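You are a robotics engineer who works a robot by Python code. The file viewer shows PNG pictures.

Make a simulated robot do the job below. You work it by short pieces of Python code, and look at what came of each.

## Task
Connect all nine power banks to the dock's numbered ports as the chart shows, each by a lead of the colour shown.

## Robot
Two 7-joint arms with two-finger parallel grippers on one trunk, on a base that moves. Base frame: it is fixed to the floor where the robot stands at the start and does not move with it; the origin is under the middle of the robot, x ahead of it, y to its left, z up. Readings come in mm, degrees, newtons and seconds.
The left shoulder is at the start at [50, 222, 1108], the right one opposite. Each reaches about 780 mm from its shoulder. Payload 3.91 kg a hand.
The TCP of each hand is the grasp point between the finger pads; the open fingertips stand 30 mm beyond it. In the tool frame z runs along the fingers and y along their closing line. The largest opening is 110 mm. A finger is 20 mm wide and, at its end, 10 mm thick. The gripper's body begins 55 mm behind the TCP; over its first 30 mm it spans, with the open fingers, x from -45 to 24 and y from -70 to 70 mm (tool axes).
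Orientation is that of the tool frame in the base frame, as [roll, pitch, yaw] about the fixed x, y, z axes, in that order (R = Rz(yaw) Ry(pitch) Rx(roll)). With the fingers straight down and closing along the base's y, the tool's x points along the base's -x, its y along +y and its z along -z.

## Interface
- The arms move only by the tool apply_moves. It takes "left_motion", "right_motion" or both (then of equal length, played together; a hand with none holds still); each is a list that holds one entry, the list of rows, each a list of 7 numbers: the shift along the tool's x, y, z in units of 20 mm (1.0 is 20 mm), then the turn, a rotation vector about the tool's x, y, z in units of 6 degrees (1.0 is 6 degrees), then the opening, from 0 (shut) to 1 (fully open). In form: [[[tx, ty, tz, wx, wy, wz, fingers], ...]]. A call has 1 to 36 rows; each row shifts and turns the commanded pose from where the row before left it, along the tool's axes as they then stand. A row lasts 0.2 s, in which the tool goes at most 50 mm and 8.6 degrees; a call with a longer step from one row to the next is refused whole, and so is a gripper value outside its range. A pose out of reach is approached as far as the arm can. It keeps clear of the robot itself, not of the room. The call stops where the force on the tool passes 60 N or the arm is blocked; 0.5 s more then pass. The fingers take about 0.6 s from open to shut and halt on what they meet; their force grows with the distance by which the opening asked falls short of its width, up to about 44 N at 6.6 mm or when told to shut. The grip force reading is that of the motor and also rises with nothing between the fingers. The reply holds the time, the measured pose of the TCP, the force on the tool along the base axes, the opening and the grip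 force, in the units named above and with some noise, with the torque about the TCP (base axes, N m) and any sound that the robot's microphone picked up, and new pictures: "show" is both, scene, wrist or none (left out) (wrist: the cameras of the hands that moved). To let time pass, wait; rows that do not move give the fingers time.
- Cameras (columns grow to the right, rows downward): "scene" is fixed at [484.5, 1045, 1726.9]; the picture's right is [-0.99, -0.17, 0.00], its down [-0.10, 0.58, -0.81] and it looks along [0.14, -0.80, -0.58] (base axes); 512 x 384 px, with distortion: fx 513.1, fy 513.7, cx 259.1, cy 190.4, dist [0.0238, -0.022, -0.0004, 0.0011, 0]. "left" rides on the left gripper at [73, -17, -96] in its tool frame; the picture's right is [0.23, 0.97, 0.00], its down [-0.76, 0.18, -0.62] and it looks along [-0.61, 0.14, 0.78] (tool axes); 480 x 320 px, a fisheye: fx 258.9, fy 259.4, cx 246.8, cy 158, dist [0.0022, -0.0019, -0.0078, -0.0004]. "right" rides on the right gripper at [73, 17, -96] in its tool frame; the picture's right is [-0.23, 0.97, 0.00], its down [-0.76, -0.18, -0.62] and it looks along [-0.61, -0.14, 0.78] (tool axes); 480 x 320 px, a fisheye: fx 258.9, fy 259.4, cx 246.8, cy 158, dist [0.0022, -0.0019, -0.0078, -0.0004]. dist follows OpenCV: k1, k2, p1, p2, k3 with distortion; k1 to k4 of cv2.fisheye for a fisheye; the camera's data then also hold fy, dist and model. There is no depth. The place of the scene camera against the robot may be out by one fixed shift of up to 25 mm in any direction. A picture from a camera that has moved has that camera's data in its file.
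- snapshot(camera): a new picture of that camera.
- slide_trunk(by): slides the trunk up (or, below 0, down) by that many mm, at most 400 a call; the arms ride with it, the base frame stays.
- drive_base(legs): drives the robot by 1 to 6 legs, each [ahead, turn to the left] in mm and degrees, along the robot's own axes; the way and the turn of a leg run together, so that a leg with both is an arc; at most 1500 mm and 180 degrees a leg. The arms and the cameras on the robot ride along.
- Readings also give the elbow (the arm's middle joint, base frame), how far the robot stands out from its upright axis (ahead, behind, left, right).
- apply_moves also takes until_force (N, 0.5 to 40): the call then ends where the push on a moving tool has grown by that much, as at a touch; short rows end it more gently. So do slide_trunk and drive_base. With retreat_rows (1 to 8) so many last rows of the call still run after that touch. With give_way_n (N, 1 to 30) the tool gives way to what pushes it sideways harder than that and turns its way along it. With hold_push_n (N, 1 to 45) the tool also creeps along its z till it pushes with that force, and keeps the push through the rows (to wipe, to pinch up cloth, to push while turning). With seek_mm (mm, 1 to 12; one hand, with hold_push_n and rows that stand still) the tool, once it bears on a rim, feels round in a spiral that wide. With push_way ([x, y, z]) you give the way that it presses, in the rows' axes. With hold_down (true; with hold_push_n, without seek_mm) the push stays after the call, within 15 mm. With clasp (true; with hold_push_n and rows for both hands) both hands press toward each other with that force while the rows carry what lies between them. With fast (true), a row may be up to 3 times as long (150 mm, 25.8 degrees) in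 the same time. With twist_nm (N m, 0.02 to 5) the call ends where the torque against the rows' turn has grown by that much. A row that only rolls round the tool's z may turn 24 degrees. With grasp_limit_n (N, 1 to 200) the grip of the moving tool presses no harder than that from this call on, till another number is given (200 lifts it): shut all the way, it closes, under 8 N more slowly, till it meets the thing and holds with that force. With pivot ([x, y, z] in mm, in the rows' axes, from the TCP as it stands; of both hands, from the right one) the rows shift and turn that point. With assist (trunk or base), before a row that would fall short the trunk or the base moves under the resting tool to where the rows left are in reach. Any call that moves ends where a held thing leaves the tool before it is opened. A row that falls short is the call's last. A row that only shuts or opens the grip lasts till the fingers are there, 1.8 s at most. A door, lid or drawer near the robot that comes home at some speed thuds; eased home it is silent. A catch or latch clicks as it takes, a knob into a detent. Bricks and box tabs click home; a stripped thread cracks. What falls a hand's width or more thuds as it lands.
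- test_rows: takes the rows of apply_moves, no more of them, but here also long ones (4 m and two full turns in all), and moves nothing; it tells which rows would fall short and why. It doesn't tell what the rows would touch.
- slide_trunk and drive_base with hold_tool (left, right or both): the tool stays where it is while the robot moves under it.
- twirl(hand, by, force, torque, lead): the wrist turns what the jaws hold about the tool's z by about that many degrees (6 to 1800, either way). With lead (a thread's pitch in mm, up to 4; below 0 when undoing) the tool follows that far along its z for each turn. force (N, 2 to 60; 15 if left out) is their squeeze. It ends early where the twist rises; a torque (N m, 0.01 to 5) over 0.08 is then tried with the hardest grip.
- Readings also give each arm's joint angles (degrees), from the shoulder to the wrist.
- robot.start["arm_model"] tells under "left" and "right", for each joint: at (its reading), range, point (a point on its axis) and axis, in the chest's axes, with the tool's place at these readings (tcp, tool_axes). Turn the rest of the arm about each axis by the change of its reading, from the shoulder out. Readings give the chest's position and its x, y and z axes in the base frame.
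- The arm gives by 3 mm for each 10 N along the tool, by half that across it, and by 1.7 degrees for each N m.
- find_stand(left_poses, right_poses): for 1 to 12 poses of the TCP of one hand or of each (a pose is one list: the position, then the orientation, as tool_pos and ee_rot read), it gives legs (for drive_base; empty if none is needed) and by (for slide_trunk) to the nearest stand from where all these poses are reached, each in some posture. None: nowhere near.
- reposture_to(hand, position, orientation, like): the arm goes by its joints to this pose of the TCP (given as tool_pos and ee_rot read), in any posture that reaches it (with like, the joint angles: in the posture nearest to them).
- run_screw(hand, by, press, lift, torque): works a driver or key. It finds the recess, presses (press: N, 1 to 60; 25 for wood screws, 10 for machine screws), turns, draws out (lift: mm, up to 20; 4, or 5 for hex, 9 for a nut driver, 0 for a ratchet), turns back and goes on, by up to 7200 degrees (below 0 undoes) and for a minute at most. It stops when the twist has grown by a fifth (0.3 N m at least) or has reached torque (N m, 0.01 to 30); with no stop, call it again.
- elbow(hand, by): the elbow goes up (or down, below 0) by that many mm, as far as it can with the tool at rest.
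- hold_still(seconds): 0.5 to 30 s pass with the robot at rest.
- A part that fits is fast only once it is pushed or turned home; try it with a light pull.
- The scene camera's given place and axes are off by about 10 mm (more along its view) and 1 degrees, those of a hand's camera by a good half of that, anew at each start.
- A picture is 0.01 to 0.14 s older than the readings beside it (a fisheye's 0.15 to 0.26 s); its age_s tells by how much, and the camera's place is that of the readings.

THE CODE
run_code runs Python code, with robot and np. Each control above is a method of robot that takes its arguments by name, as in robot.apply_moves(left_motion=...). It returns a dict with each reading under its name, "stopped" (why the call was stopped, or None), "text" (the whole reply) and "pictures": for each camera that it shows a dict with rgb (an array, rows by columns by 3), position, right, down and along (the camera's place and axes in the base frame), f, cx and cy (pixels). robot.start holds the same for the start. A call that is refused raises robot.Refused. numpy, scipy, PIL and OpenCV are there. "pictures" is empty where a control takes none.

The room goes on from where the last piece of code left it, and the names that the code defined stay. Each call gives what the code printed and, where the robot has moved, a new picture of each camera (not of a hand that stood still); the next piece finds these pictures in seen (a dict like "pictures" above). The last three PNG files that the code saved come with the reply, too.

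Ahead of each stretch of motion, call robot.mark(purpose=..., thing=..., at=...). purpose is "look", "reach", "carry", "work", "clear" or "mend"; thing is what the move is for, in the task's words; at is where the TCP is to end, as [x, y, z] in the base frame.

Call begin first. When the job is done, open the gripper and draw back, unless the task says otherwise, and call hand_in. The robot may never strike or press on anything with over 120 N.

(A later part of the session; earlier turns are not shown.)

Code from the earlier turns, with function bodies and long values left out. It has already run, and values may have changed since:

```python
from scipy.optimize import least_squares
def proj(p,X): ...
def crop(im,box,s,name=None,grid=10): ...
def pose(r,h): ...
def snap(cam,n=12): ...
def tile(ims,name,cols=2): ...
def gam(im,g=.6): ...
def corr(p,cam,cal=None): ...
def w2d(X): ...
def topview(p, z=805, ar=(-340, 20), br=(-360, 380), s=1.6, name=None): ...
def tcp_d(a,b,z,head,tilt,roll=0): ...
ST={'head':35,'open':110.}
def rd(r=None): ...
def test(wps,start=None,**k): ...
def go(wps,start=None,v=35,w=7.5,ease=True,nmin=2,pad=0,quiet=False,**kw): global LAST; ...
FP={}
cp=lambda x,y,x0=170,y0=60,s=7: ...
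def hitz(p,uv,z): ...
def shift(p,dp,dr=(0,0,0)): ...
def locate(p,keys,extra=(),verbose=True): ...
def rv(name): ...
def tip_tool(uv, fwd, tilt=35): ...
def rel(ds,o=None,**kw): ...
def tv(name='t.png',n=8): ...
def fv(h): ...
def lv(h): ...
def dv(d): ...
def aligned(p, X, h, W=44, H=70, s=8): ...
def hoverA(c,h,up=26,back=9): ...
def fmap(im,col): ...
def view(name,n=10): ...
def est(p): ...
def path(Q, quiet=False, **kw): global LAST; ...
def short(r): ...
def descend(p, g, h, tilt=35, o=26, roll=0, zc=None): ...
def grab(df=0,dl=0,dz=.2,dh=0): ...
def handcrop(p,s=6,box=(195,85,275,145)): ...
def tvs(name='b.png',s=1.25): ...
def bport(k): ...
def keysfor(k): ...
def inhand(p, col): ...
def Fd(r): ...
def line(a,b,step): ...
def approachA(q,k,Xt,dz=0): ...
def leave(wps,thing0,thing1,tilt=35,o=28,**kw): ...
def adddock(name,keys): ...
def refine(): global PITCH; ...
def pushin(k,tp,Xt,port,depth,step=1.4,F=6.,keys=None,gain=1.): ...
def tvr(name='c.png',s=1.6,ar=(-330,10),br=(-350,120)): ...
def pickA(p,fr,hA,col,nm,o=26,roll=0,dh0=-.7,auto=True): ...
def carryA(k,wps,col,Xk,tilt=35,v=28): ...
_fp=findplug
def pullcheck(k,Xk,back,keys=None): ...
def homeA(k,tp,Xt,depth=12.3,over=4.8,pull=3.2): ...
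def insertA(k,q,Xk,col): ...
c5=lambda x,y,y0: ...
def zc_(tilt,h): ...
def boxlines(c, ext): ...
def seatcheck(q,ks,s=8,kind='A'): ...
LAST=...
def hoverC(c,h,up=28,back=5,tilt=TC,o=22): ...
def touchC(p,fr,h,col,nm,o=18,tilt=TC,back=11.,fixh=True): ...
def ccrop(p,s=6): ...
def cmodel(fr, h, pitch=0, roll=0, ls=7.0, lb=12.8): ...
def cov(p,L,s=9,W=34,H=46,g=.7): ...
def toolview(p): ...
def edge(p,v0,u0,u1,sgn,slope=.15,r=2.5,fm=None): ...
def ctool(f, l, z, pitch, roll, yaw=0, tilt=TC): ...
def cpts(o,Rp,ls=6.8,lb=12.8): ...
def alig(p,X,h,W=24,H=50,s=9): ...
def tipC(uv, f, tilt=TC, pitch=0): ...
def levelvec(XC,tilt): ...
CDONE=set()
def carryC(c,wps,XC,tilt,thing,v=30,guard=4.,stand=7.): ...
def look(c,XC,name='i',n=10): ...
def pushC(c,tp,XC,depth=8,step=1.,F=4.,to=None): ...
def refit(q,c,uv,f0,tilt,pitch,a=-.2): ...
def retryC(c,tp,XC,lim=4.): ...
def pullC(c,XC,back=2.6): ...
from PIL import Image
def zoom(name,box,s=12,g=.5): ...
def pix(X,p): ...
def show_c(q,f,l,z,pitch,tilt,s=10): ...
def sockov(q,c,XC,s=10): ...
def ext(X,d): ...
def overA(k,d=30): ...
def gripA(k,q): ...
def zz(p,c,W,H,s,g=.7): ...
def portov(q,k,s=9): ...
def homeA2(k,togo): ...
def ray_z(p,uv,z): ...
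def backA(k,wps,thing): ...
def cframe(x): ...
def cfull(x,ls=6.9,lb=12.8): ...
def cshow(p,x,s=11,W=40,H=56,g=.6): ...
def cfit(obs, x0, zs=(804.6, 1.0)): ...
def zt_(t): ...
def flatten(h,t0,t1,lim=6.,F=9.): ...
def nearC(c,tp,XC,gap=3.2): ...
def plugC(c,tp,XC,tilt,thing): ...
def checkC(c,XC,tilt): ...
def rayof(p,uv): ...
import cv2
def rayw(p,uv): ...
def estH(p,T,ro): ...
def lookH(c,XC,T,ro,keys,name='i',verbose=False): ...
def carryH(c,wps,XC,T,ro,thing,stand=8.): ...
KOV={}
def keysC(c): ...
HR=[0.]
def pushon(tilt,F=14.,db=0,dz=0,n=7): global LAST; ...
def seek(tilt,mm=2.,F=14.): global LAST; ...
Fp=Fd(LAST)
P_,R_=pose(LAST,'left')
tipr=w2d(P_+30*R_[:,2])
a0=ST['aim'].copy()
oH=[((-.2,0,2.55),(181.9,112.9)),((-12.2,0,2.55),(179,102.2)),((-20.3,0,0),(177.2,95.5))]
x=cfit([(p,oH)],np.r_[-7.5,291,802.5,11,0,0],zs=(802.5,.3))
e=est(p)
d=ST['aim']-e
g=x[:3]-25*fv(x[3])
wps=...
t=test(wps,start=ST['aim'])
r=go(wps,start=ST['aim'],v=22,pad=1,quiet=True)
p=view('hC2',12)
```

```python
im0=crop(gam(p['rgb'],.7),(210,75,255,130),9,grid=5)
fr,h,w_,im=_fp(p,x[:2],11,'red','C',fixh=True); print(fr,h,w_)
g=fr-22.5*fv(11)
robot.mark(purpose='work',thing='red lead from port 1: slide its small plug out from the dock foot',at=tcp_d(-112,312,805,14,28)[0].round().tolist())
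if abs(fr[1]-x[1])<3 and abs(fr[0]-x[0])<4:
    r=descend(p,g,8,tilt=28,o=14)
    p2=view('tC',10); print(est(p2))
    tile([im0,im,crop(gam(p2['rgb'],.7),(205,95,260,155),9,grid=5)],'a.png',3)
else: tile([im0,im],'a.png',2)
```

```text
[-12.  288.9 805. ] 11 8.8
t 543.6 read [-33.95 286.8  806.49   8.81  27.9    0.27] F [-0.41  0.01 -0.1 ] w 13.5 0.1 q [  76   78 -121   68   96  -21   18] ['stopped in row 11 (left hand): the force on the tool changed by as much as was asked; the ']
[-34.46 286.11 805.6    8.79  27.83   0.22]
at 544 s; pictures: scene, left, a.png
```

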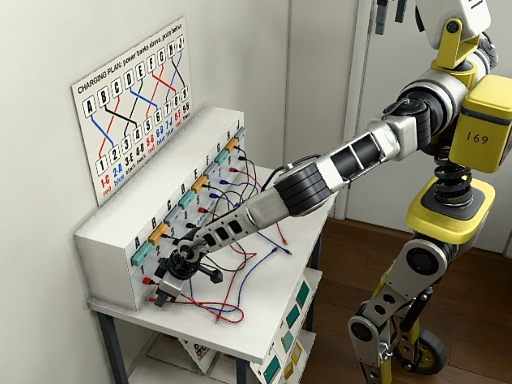

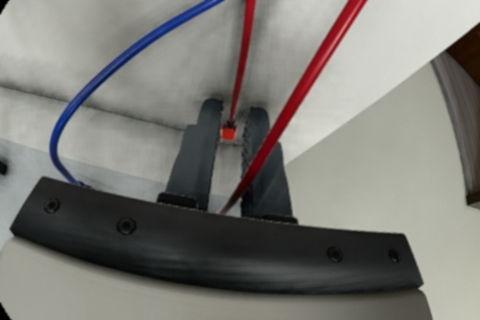

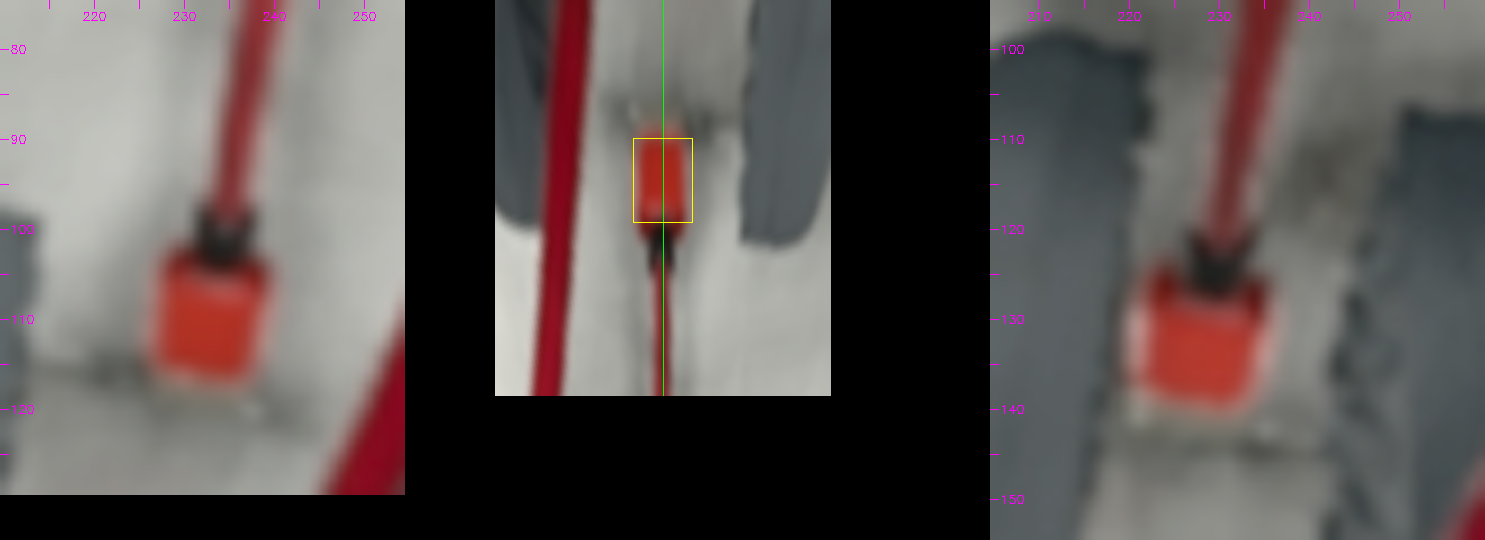

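```python
e=est(p2); oT=[((-.2,0,2.55),(227.4,140.2)),((-12.2,0,2.55),(228.6,129.2)),((-20.3,0,0),(230.2,121.7))]
x=cfit([(p2,oT)],x,zs=(803.0,.3)); df=(x[:3]-e[:3])@fv(e[3]); dl=(x[:3]-e[:3])@lv(e[3]); print(df,dl)
a=ST['aim'].copy(); a[2]+=.4; b=a.copy(); b[:3]+=(df-7.5)*fv(e[3])+(dl-.8)*lv(e[3]); c=b.copy(); c[2]-=.9
r=path([(*y,16) for y in line(a,b,4)]+[(*c,14)],until_force=5.)
if not r['stopped']:
    r=path([(*c,0),(*c,0)],grasp_limit_n=20.)
    q=view('gC0',8); tile([crop(gam(q['rgb'],.7),(205,90,260,150),9,grid=5),cv2.resize(gam(q['rgb'],.7),(810,540))],'a.png',2)
```

```text
fit [ -6.32 291.74 802.99  13.53   0.41   6.84] cost 3.1011249364191062
28.677964312347548 1.267475794512152
t 545.1 read [-23.55 288.39 805.54   8.71  27.7    0.27] F [ 0.48  0.61 -0.2 ] w 15.6 0.1 q [  74   76 -119   64  101  -22   13] ['stopped in row 5 (left hand): the force on the tool changed by as much as was asked; the c']
at 545 s; pictures: scene, left
```

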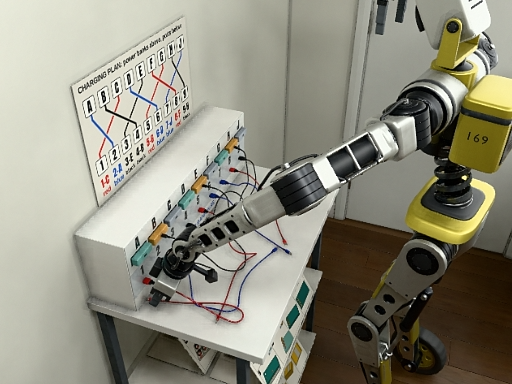

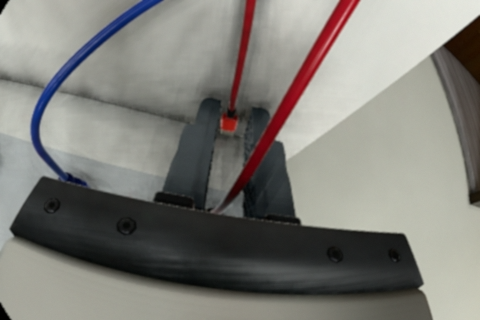

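```python
q=view('tC2',10); e=est(q); print(e)
ST['aim']=np.r_[rd()[:3],8,28,0]
df=(x[:3]-e[:3])@fv(e[3]); dl=(x[:3]-e[:3])@lv(e[3]); print(df,dl)
a=ST['aim'].copy(); a[2]+=2.0; b=a.copy(); b[:3]+=(df-9.5)*fv(e[3])+(dl-.8)*lv(e[3])
r=path([(*y,16) for y in [a]+line(a,b,2)],until_force=4.)
q=view('tC3',10); print(est(q))
tile(cshow(rv('tC2'),x,s=9)+cshow(q,x,s=9),'a.png',4)
ps=corr(snap('scene',8),'scene'); Image.fromarray(zz(ps,(170,275),90,90,9)).save('b.png')
```

```text
[-23.16 288.43 805.42   8.75  27.69   0.18]
17.152914352104975 0.7042411356620619
t 546.5 read [-14.5  289.86 805.31   8.82  27.6    0.09] F [-0.04  0.2  -0.7 ] w 15.6 0.1 q [  74   74 -118   61  104  -23   10] []
[-14.33 289.81 805.87   8.81  27.64   0.1 ]
at 547 s; pictures: scene, left, a.png, b.png
```

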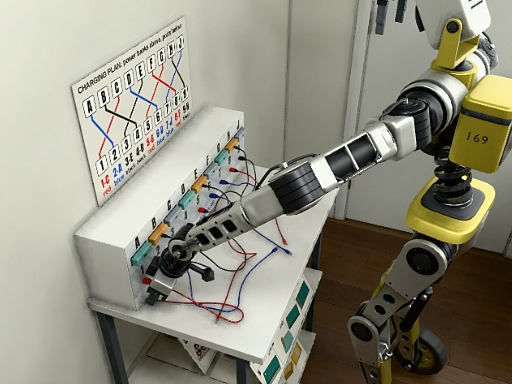

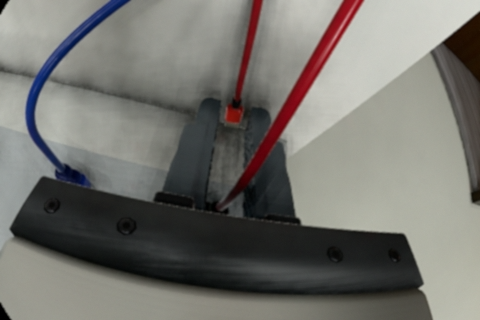

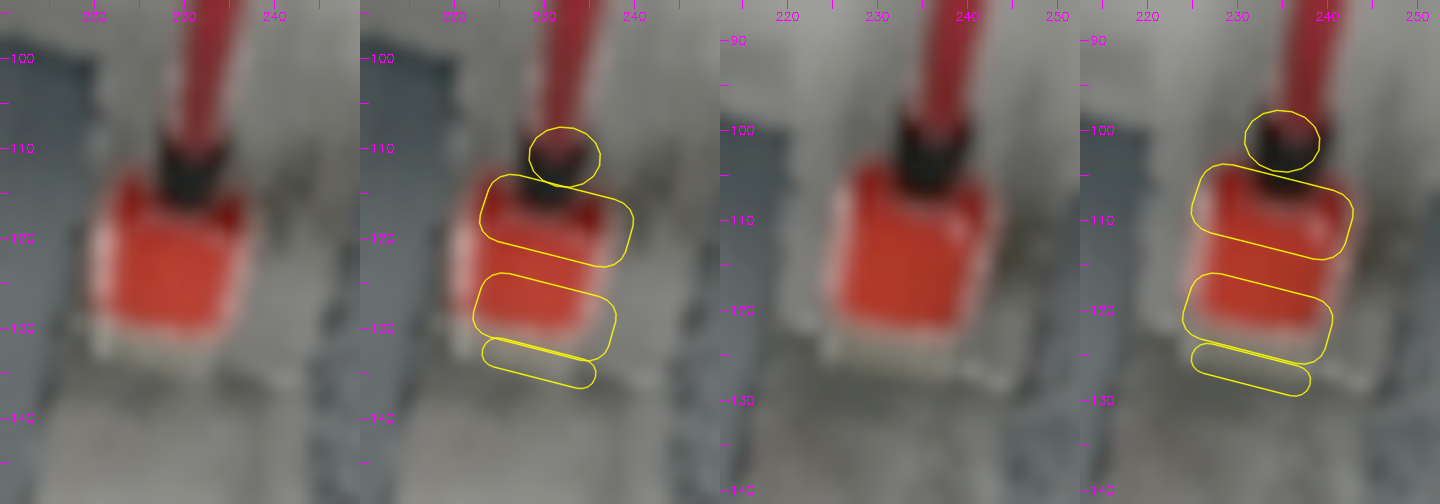

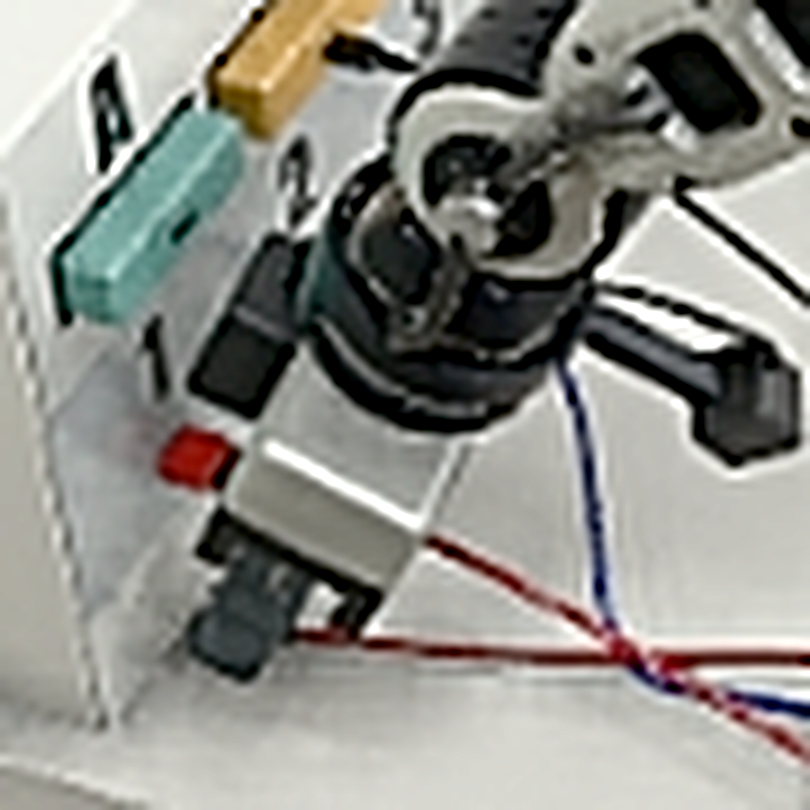

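```python
a=ST['aim'].copy(); a[2]-=.6
r=path([(*a,12),(*a,0),(*a,0)],grasp_limit_n=25.)
if 7.5<r['left_opening']<10.5:
    r=go([(a[0]-14,a[1]+1,a[2]+3,9,28,0,0),(-60,300,a[2]+4,11,28,0,0),(-100,313,a[2]+2,13,28,0,0),(-104,314,a[2],13,28,0,0)],start=a,v=20,quiet=True,until_force=4.); short(r)
    if not r['stopped']:
        a=ST['aim'].copy()
        path([(*a,16)],quiet=True,grasp_limit_n=200.)
        w=hoverC((-104,314),13,back=6,up=30,tilt=5)
        robot.mark(purpose='reach',thing='small plug of the red lead from port 1',at=tcp_d(*w[:6])[0].round().tolist())
        r=go([(-116,311,828,13,24,0,20),(-122,311,864,13,12,0,20),(-116,313,858,13,6,0,20),w],start=ST['aim'],pad=1,quiet=True); short(r)
p=view('hC3',14)
tile([crop(gam(p['rgb'],.7),(195,70,265,150),7,grid=5),cv2.resize(gam(p['rgb'],.7),(840,560))],'a.png',2); tvs('b.png',s=1.6)
```

```text
t 547.7 read [-14.53 289.73 805.34   8.72  27.7    0.09] F [-0.44  0.62 -0.1 ] w 8.4 23.1 q [  74   74 -118   61  104  -23   10] []
Traceback (most recent call last):
  File "code195", line 4, in <module>
    if 7.5<r['left_opening']<10.5:
           ~^^^^^^^^^^^^^^^^
KeyError: 'left_opening'
at 548 s; pictures: scene, left
```

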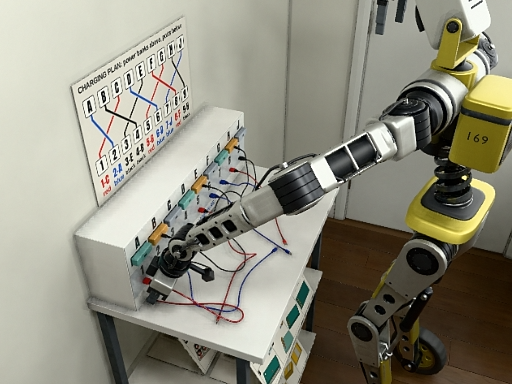

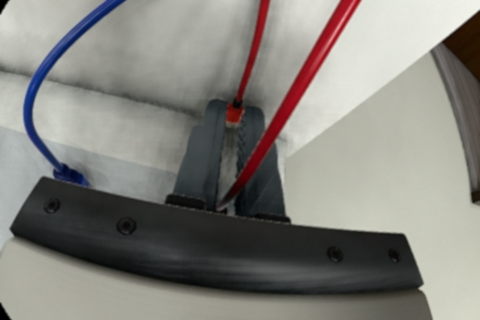

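```python
print([k for k in LAST.keys() if k.startswith('left')])
a=ST['aim'].copy()
r=go([(a[0]-14,a[1]+1,a[2]+3,9,28,0,0),(-60,300,a[2]+4,11,28,0,0),(-100,313,a[2]+2,13,28,0,0),(-104,314,a[2],13,28,0,0)],start=a,v=20,quiet=True,until_force=4.); short(r)
if not r['stopped']:
    a=ST['aim'].copy()
    path([(*a,16)],quiet=True,grasp_limit_n=200.)
    w=hoverC((-104,314),13,back=6,up=30,tilt=5)
    robot.mark(purpose='reach',thing='small plug of the red lead from port 1',at=tcp_d(*w[:6])[0].round().tolist())
    r=go([(-116,311,828,13,24,0,20),(-122,311,864,13,12,0,20),(-116,313,858,13,6,0,20),w],start=ST['aim'],pad=1,quiet=True); short(r)
p=view('hC3',14)
tile([crop(gam(p['rgb'],.7),(195,70,265,150),7,grid=5),cv2.resize(gam(p['rgb'],.7),(840,560))],'a.png',2); tvs('b.png',s=1.6)
```

```text
['left_tool_pos', 'left_ee_rot', 'left_force', 'left_mean force', 'left_wrist_torque', 'left_grip_width', 'left_grip_force', 'left_joint angles', 'left_elbow', "left joints allow a turn about the tool's z of"]
t 551.7 read [-103.44  313.87  806.34   13.8    27.7     0.44] F [ 0.64 -0.58 -0.2 ] w 8.4 23.4 q [  75   90 -120   81   77  -20   35] []
t 554.2 read [-112.45  310.7   832.1    13.56    4.7    -0.1 ] F [ 0.73 -0.05  0.8 ] w 22.4 0.1 q [  76   83 -110   65  103  -54    8] []
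at 554 s; pictures: scene, left, a.png, b.png
```

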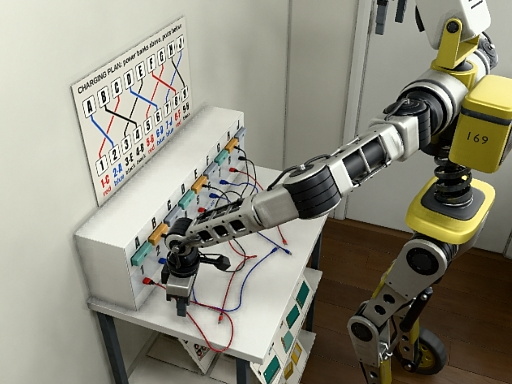

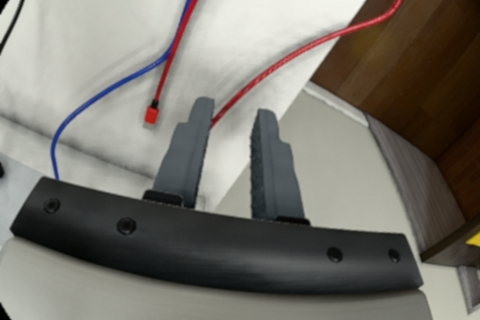

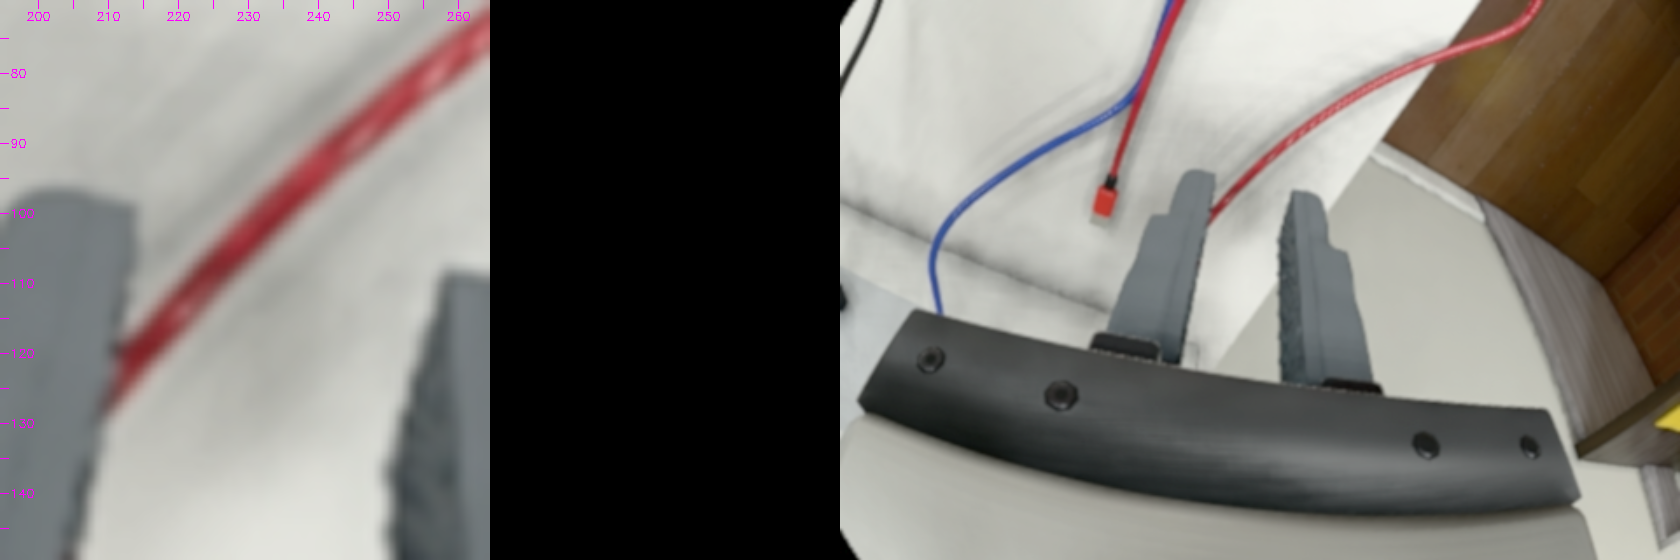

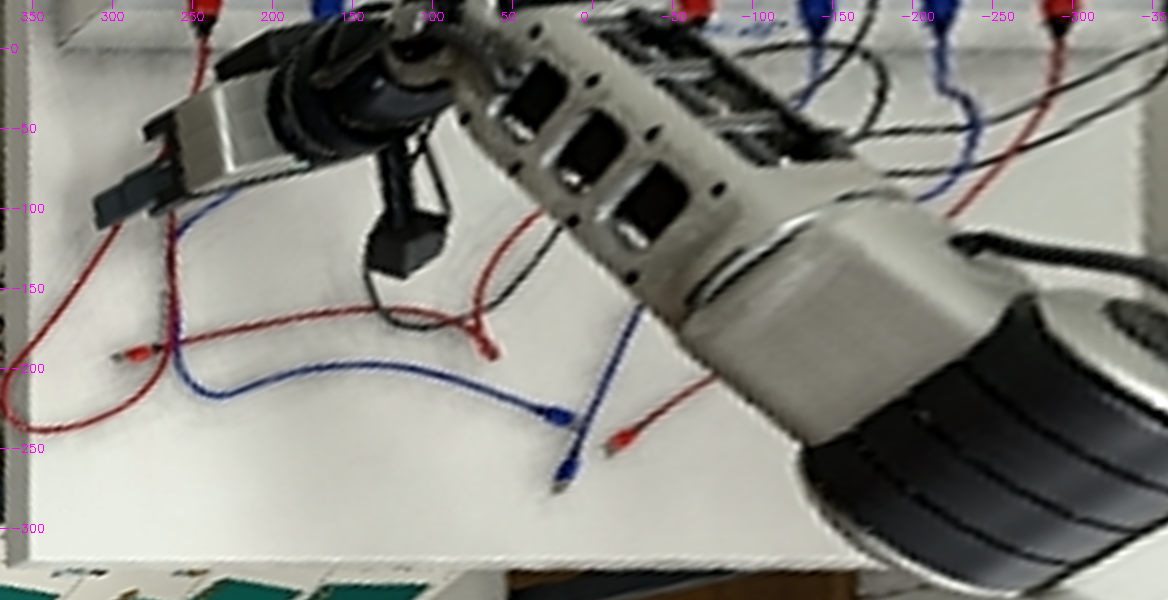

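```python
oH=[((-.2,0,2.55),(149.6,123.3)),((-12.2,0,2.55),(151.8,109.6)),((-20.3,0,0),(155.8,100.5))]
im=crop(gam(p['rgb'],.7),(130,85,175,140),9,grid=5)
x=cfit([(p,oH)],np.r_[-75,258,802.5,0,0,0],zs=(802.6,.3))
tile(cshow(p,x)+[topview(p,803,(-140,-40),(210,330),6)],'a.png',3)
```

```text
fit [-60.54 265.78 802.6    8.49  -9.27 115.22] cost 0.18786644172303602
at 554 s; pictures: none, as the robot has not moved
```

```python
_cfit=cfit
def cfit(obs,x0,zs=(802.6,.3),ro=None,pi=None):
    def res(y):
        o,R=cframe(y[:6]); out=[]
        for i,(p_,pts) in enumerate(obs):
            sh=y[6+3*(i-1):9+3*(i-1)] if i else np.zeros(3)
            for X,uv in pts: out+=list((proj(p_,o+R@np.array(X,float)+sh)[0]-uv)/.6)
            if i: out+=list(sh/.8)
        if ro is not None: out.append((y[5]-ro[0])/ro[1])
        if pi is not None: out.append((y[4]-pi[0])/pi[1])
        return np.r_[out,(y[2]-zs[0])/zs[1]]
    s=least_squares(res,np.r_[x0,np.zeros(3*(len(obs)-1))],loss='soft_l1'); print('fit',s.x,'cost',s.cost); return s.x[:6]
x=cfit([(p,oH)],np.r_[-62,265,802.5,5,0,0],ro=(0,.5),pi=(2,3))
tile(cshow(p,x),'a.png',2); topview(p,803,(-160,0),(200,340),5,name='b.png')
```

```text
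fit [-63.49 263.74 802.6    1.95   2.11   0.01] cost 2.121570427048983
at 554 s; pictures: a.png, b.png
```

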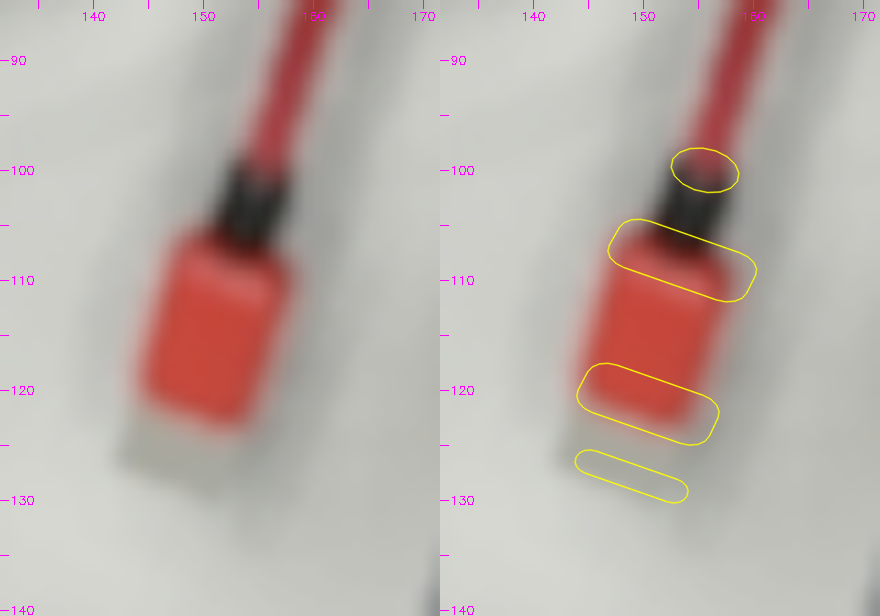

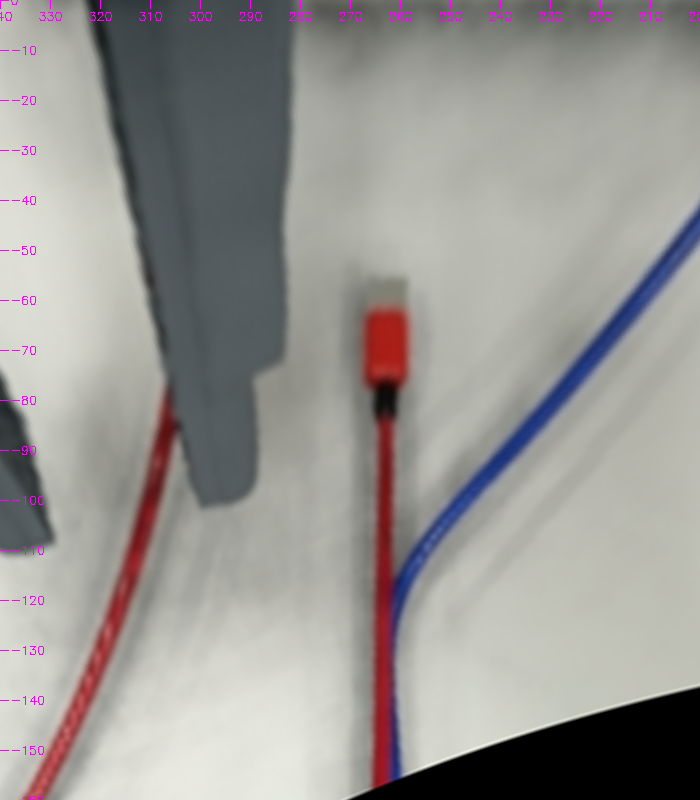

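```python
e=est(p); d=ST['aim']-e; d[2:]=0
w=hoverC(x[:2]-6.4*fv(1)[:2]+d[:2],1,back=5,up=24,tilt=6,o=17)
r=go([(-112,309,862,11,5,0,20),(-95,272,864,4,6,0,18),w],start=ST['aim'],pad=1,quiet=True); short(r)
p=view('hC4',12); fr,h,w_,im=_fp(p,x[:2],1,'red','C',fixh=True); print(fr,h,w_)
if np.linalg.norm(fr[:2]-x[:2])<5:
    p2,e,df,dl,im2=touchC(p,fr,1.,'red','C5',o=16,back=11.5)
    tile([im,im2,ccrop(p2)],'a.png',3)
else: tile([im,ccrop(p)],'a.png')
```

```text
t 555.7 read [-78.73 264.58 824.55   1.77   5.8   -0.  ] F [-0.72 -0.46  0.5 ] w 17.2 0.0 q [  78   77 -112   65  102  -52    3] []
[-64.54 263.17 805.  ] 1 8.8
t 558.4 read [-75.55 263.   800.86   1.95   6.    -0.2 ] F [ 0.34 -0.13  0.1 ] w 16.4 0.0 q [  73   74 -111   61  106  -49    0] ['stopped in row 11 (left hand): the force on the tool changed by as much as was asked; the ']
est [-75.89 262.68 801.09   1.88   5.97  -0.21] zt 799.689076712691 front ahead 11.05782886550088 left 0.7155867539655842 dh -0.8795423593860487
at 558 s; pictures: scene, left, a.png
```

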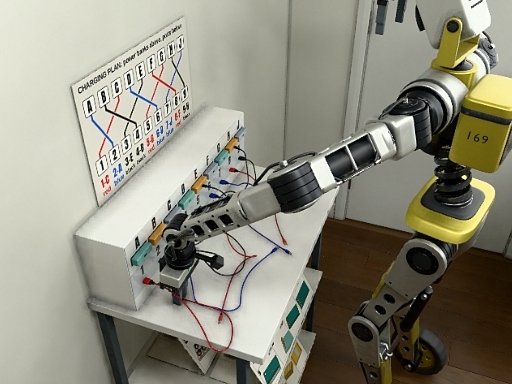

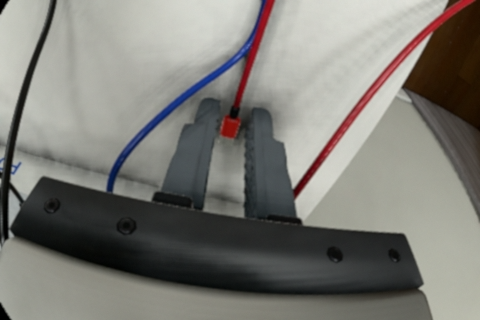

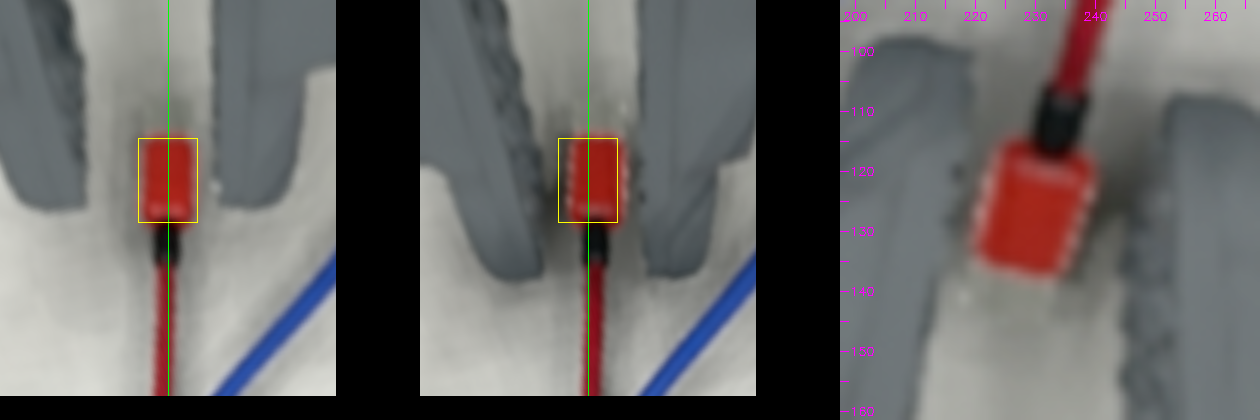

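```python
r=grab(0,-.4,.2)
q=view('gC',16); print(est(q))
a_,b_,P=show_c(q,11.0,0,1.3,2,6); tile([a_,b_],'a.png')
```

```text
t 559.4 read [-75.79 263.07 800.95   1.79   5.7    0.2 ] F [0.61 1.46 0.3 ] w 8.0 44.0 q [  73   74 -111   61  106  -49    1] []
[-76.08 262.86 801.46   1.8    5.66   0.18]
{'tip': array([226.7, 143.4]), 'front': array([228.5, 136.5]), 'rear': array([232.4, 120.9]), 'rel': array([235.8, 105. ]), 'tipc': array([226.8, 142. ])}
at 559 s; pictures: scene, left, a.png
```

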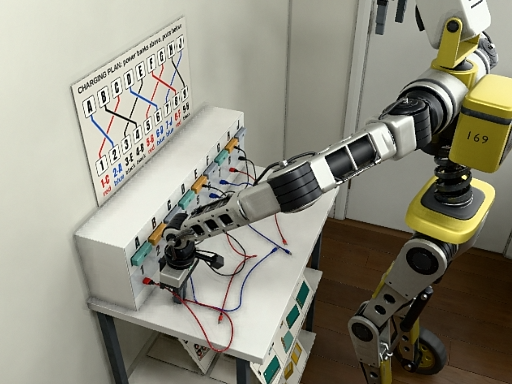

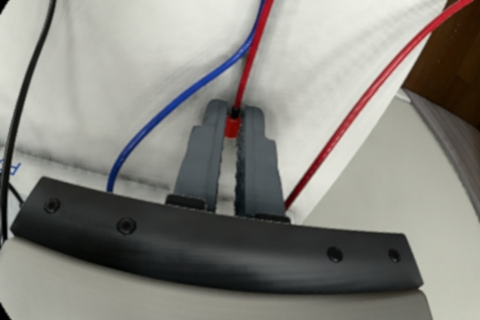

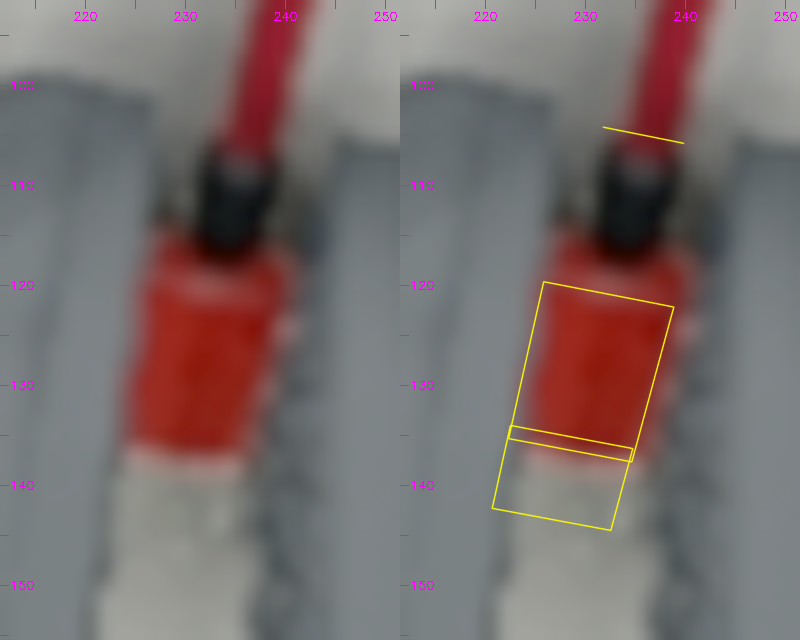

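```python
o,Rp=ctool(11.7,0,1.3,1.5,0,0,5.8); XC0=cpts(o,Rp)['tipc']; XC=ext(XC0,1.3); T=7.; print(levelvec(XC,T))
a=ST['aim']
q=carryC('C',[(-88,269,828,1,6,0,0),(-128,268,895,0,6,0,0),(-135,225,962,0,6,0,0),(-108,160,960,0,7,0,0)],XC,T,'red lead from port 1')
if q is not None:
    tp=w2d(q['P']+q['R']@XC)-FP['cC']; print(tp); tvs('b.png',s=1.6)
    ims=sockov(q,'C',XC)
    if np.abs(tp[1:]).max()<5:
        q2,tp2,r=plugC('C',tp,XC,T,'red lead from port 1'); ims+=sockov(q2,'C',XC)
    tile(ims,'a.png',4)
```

```text
[19.36  0.07  0.56]
13 rows every row is in reach
t 573.1 read [-40.96 142.01 944.01   0.77   6.8    0.  ] F [-0.13 -0.85  0.4 ] w 8.0 44.2 q [ 84  74 -94  83  87 -75  25] []
refine cost 54.4 n 368 pitch 72.054 rot [-0.02  0.04  0.18]
{'cA': [-15.9, 0.5, 944.0], 'cB': [-16.5, -0.4, 944.4], 'cC': [-16.3, 0.0, 944.5], 'cD': [-16.1, 0.2, 944.4], 'cE': [-16.3, 0.7, 944.2], 'cF': [-16.1, 0.3, 944.3], 'cG': [-16.2, 0.3, 944.3], 'cJ': [-16.4, 0.1, 944.5], 'lA': [-0.0, 0.6, 975.4], 'lB': [-0.0, 0.4, 976.4], 'lD': [0.0, 0.7, 976.7], 'n1': [0.4, -0.6, 892.3], 'n2': [0.3, -0.1, 891.7], 'n3': [0.4, -0.4, 891.6], 'n4': [0.3, -0.4, 891.8], 'n5': [0.3, 0.5, 891.9], 'n6': [0.3, 1.0, 891.2], 'n7': [0.5, 0.6, 893.3], 'n8': [0.2, 0.5, 891.4], 'n9': [0.2, -0.2, 891.6]}
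locate ['n1', 'cA', 'n2', 'n4', 'cD', 'n5'] dp [-1.89  2.13  0.3 ] [-0.08  0.02  0.2 ] res [ 0.09 -0.14  0.   -0.06  0.11  0.01 -0.07  0.08 -0.04  0.04  0.12  0.05]
true [-42.4  143.71 944.31   0.96   6.7   -0.09] tip [-23.04 144.11 944.77] socket [-16.25 144.12 944.48]
[-6.79 -0.01  0.29]
t 575.5 read [-33.63 142.82 942.78   0.77   6.3    0.  ] F [-1.12 -0.03  0.3 ] w 8.0 44.3 q [ 88  73 -98  80  88 -74  24] ['stopped in row 9 (left hand): the force on the tool changed by as much as was asked; the c']
tip rel socket [ 1.22  0.29 -0.84] hand [ 0.95  6.26 -0.02]
t 577.3 read [-29.11 143.62 943.17   0.81   6.     0.4 ] F [-9.01 -0.9   0.8 ] w 8.0 43.8 q [ 88  71 -98  78  89 -75  23] ['heard: snap']
tip rel socket [ 5.45  0.51 -0.94] hand [0.94 6.   0.14]
at 577 s; pictures: scene, left, b.png, a.png
```

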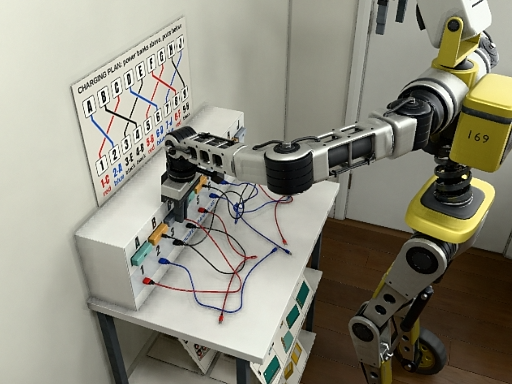

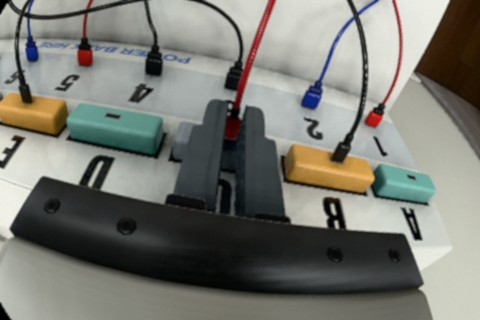

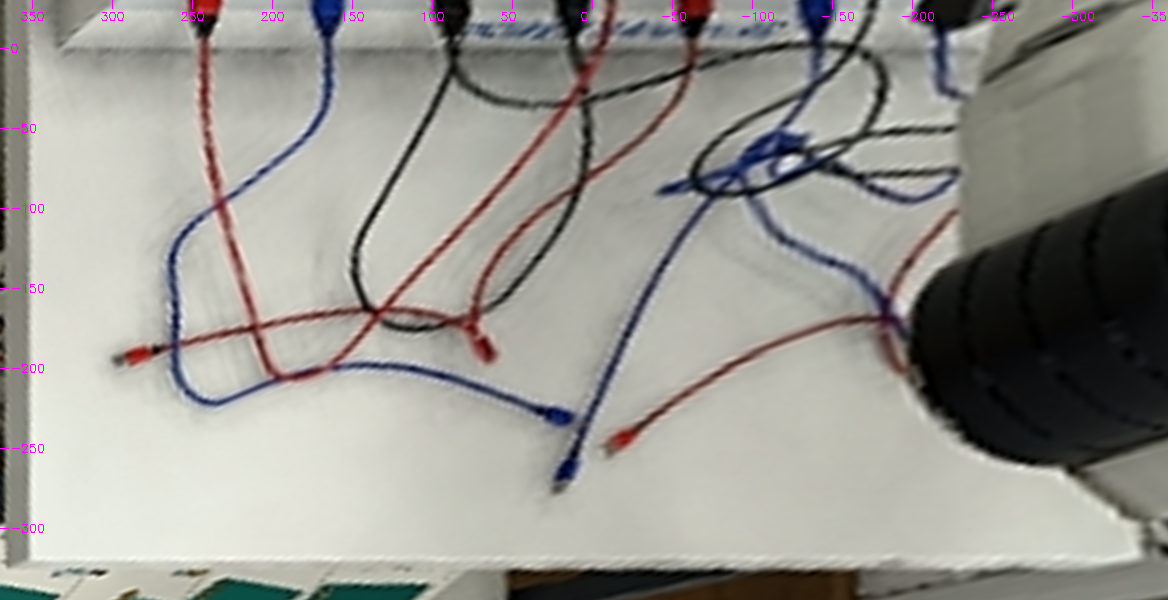

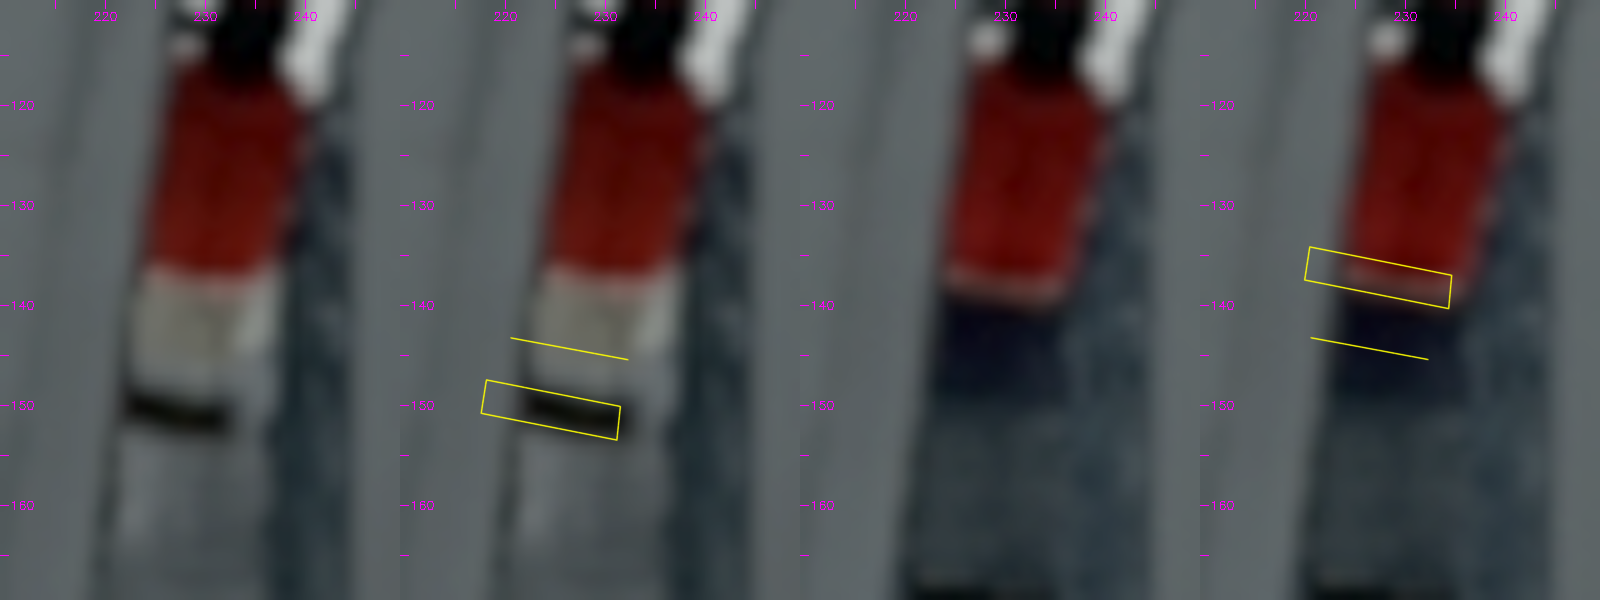

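```python
r=pushon(T,15.,n=4); q2,tp2=look('C',XC)
if checkC('C',XC,T):
    w=hoverC((-193,286),104,back=7,tilt=6)
    r=leave([(-100,190,990,20,6,0,22),(-180,270,950,70,6,0,22),(-192,280,870,100,6,0,22),w],'red lead in bank C','small plug of the red lead from port 5',tilt=T,o=20)
    if r is not None:
        p=view('hG',16); fr,h,w_,im=_fp(p,np.array([-194.5,291.]),104,'red','C'); print(fr,h,w_)
        tile([im,crop(gam(p['rgb'],.6),(195,50,275,150),7,grid=5)],'a.png')
        tvs('b.png',s=1.6)
```

```text
t 578.5 read [-28.81 141.81 943.15   0.68   5.7    0.1 ] F [-14.23  -0.9    2.5 ] w 8.0 44.2 q [ 88  71 -98  77  89 -75  23] []
tip rel socket [ 7.    0.52 -1.01] hand [0.82 5.63 0.03]
t 580.0 read [-28.74 141.75 942.81   0.57   6.8    0.  ] F [-0.76 -0.27 -1.4 ] w 8.0 44.5 q [ 87  72 -98  79  88 -74  24] []
tip rel socket [ 6.99  0.51 -0.95] hand [ 0.74  6.78 -0.11]
18 rows every row is in reach
t 585.0 read [-193.77  274.46  829.27  104.67    6.1     0.  ] F [ 0.06 -0.29 -0.6 ] w 22.3 0.1 q [  79   93 -113   90   84  -59  120] []
[-194.93  289.28  805.  ] 105.78991060824602 8.8
at 585 s; pictures: scene, left, a.png, b.png
```

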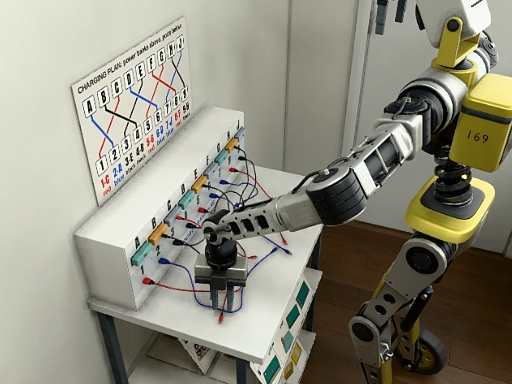

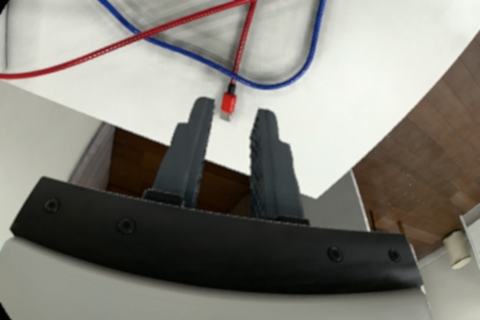

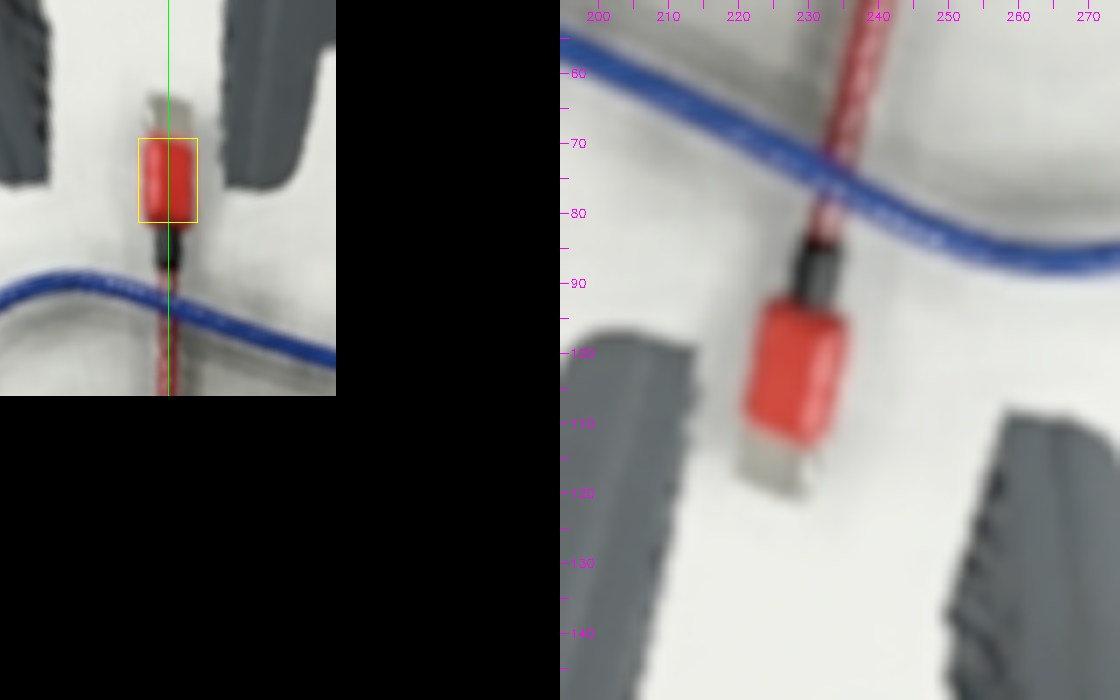

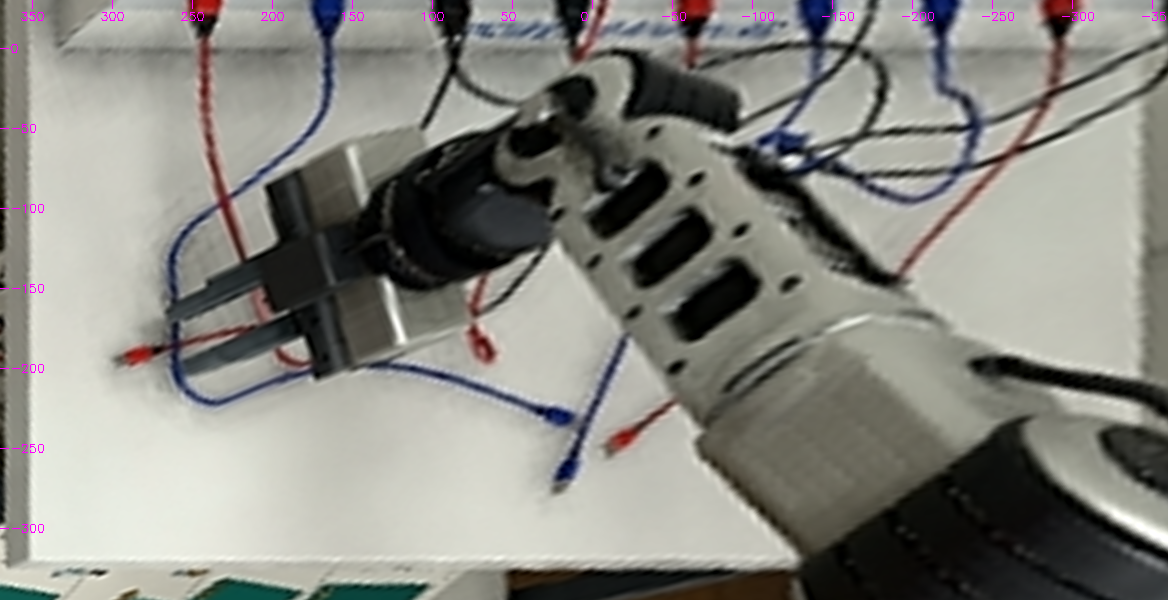

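```python
p2,e,df,dl,im2=touchC(p,fr,105.,'red','G1',o=16,back=10.5)
tile([im2,ccrop(p2)],'a.png')
if abs(dl)<3.5 and e[2]<802.6:
    r=grab(0,dl*.5,.2)
    a=ST['aim'].copy()
    robot.mark(purpose='carry',thing='small plug of the red lead from port 5, out from where the blue lead will hang',at=tcp_d(-272,258,801,122,6)[0].round().tolist())
    r=go([(a[0]-14,a[1]-1,a[2]+3.5,108,6,0,0),(-250,268,a[2]+3.5,117,6,0,0),(-272,257,a[2]+1.2,122,6,0,0)],start=a,v=25,quiet=True,pad=1); short(r)
    q=view('gG1',8); tile([im2,ccrop(p2),ccrop(q)],'a.png',3)
tvs('b.png',s=1.6)
```

```text
t 588.1 read [-191.22  279.2   801.57  105.78    6.1     0.1 ] F [-0.17 -0.65  0.5 ] w 16.5 0.1 q [  75   89 -116   85   87  -53  120] ['stopped in row 13 (left hand): the force on the tool changed by as much as was asked; the ']
est [-191.74  278.9   801.29  105.79    6.09    0.05] zt 799.8822488052868 front ahead 11.192704441164016 left 1.5386688852514347 dh -0.7938604375254528
t 589.4 read [-191.2   279.15  801.56  105.68    6.      0.1 ] F [ 0.73 -0.05  0.7 ] w 8.2 44.4 q [  75   89 -116   85   87  -53  120] []
t 591.2 read [-273.97  254.97  802.68  122.89    6.2     0.2 ] F [ 0.09 -0.9  -0.5 ] w 8.2 43.7 q [  72  101 -116  103   78  -52  146] []
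at 591 s; pictures: scene, left, a.png, b.png
```

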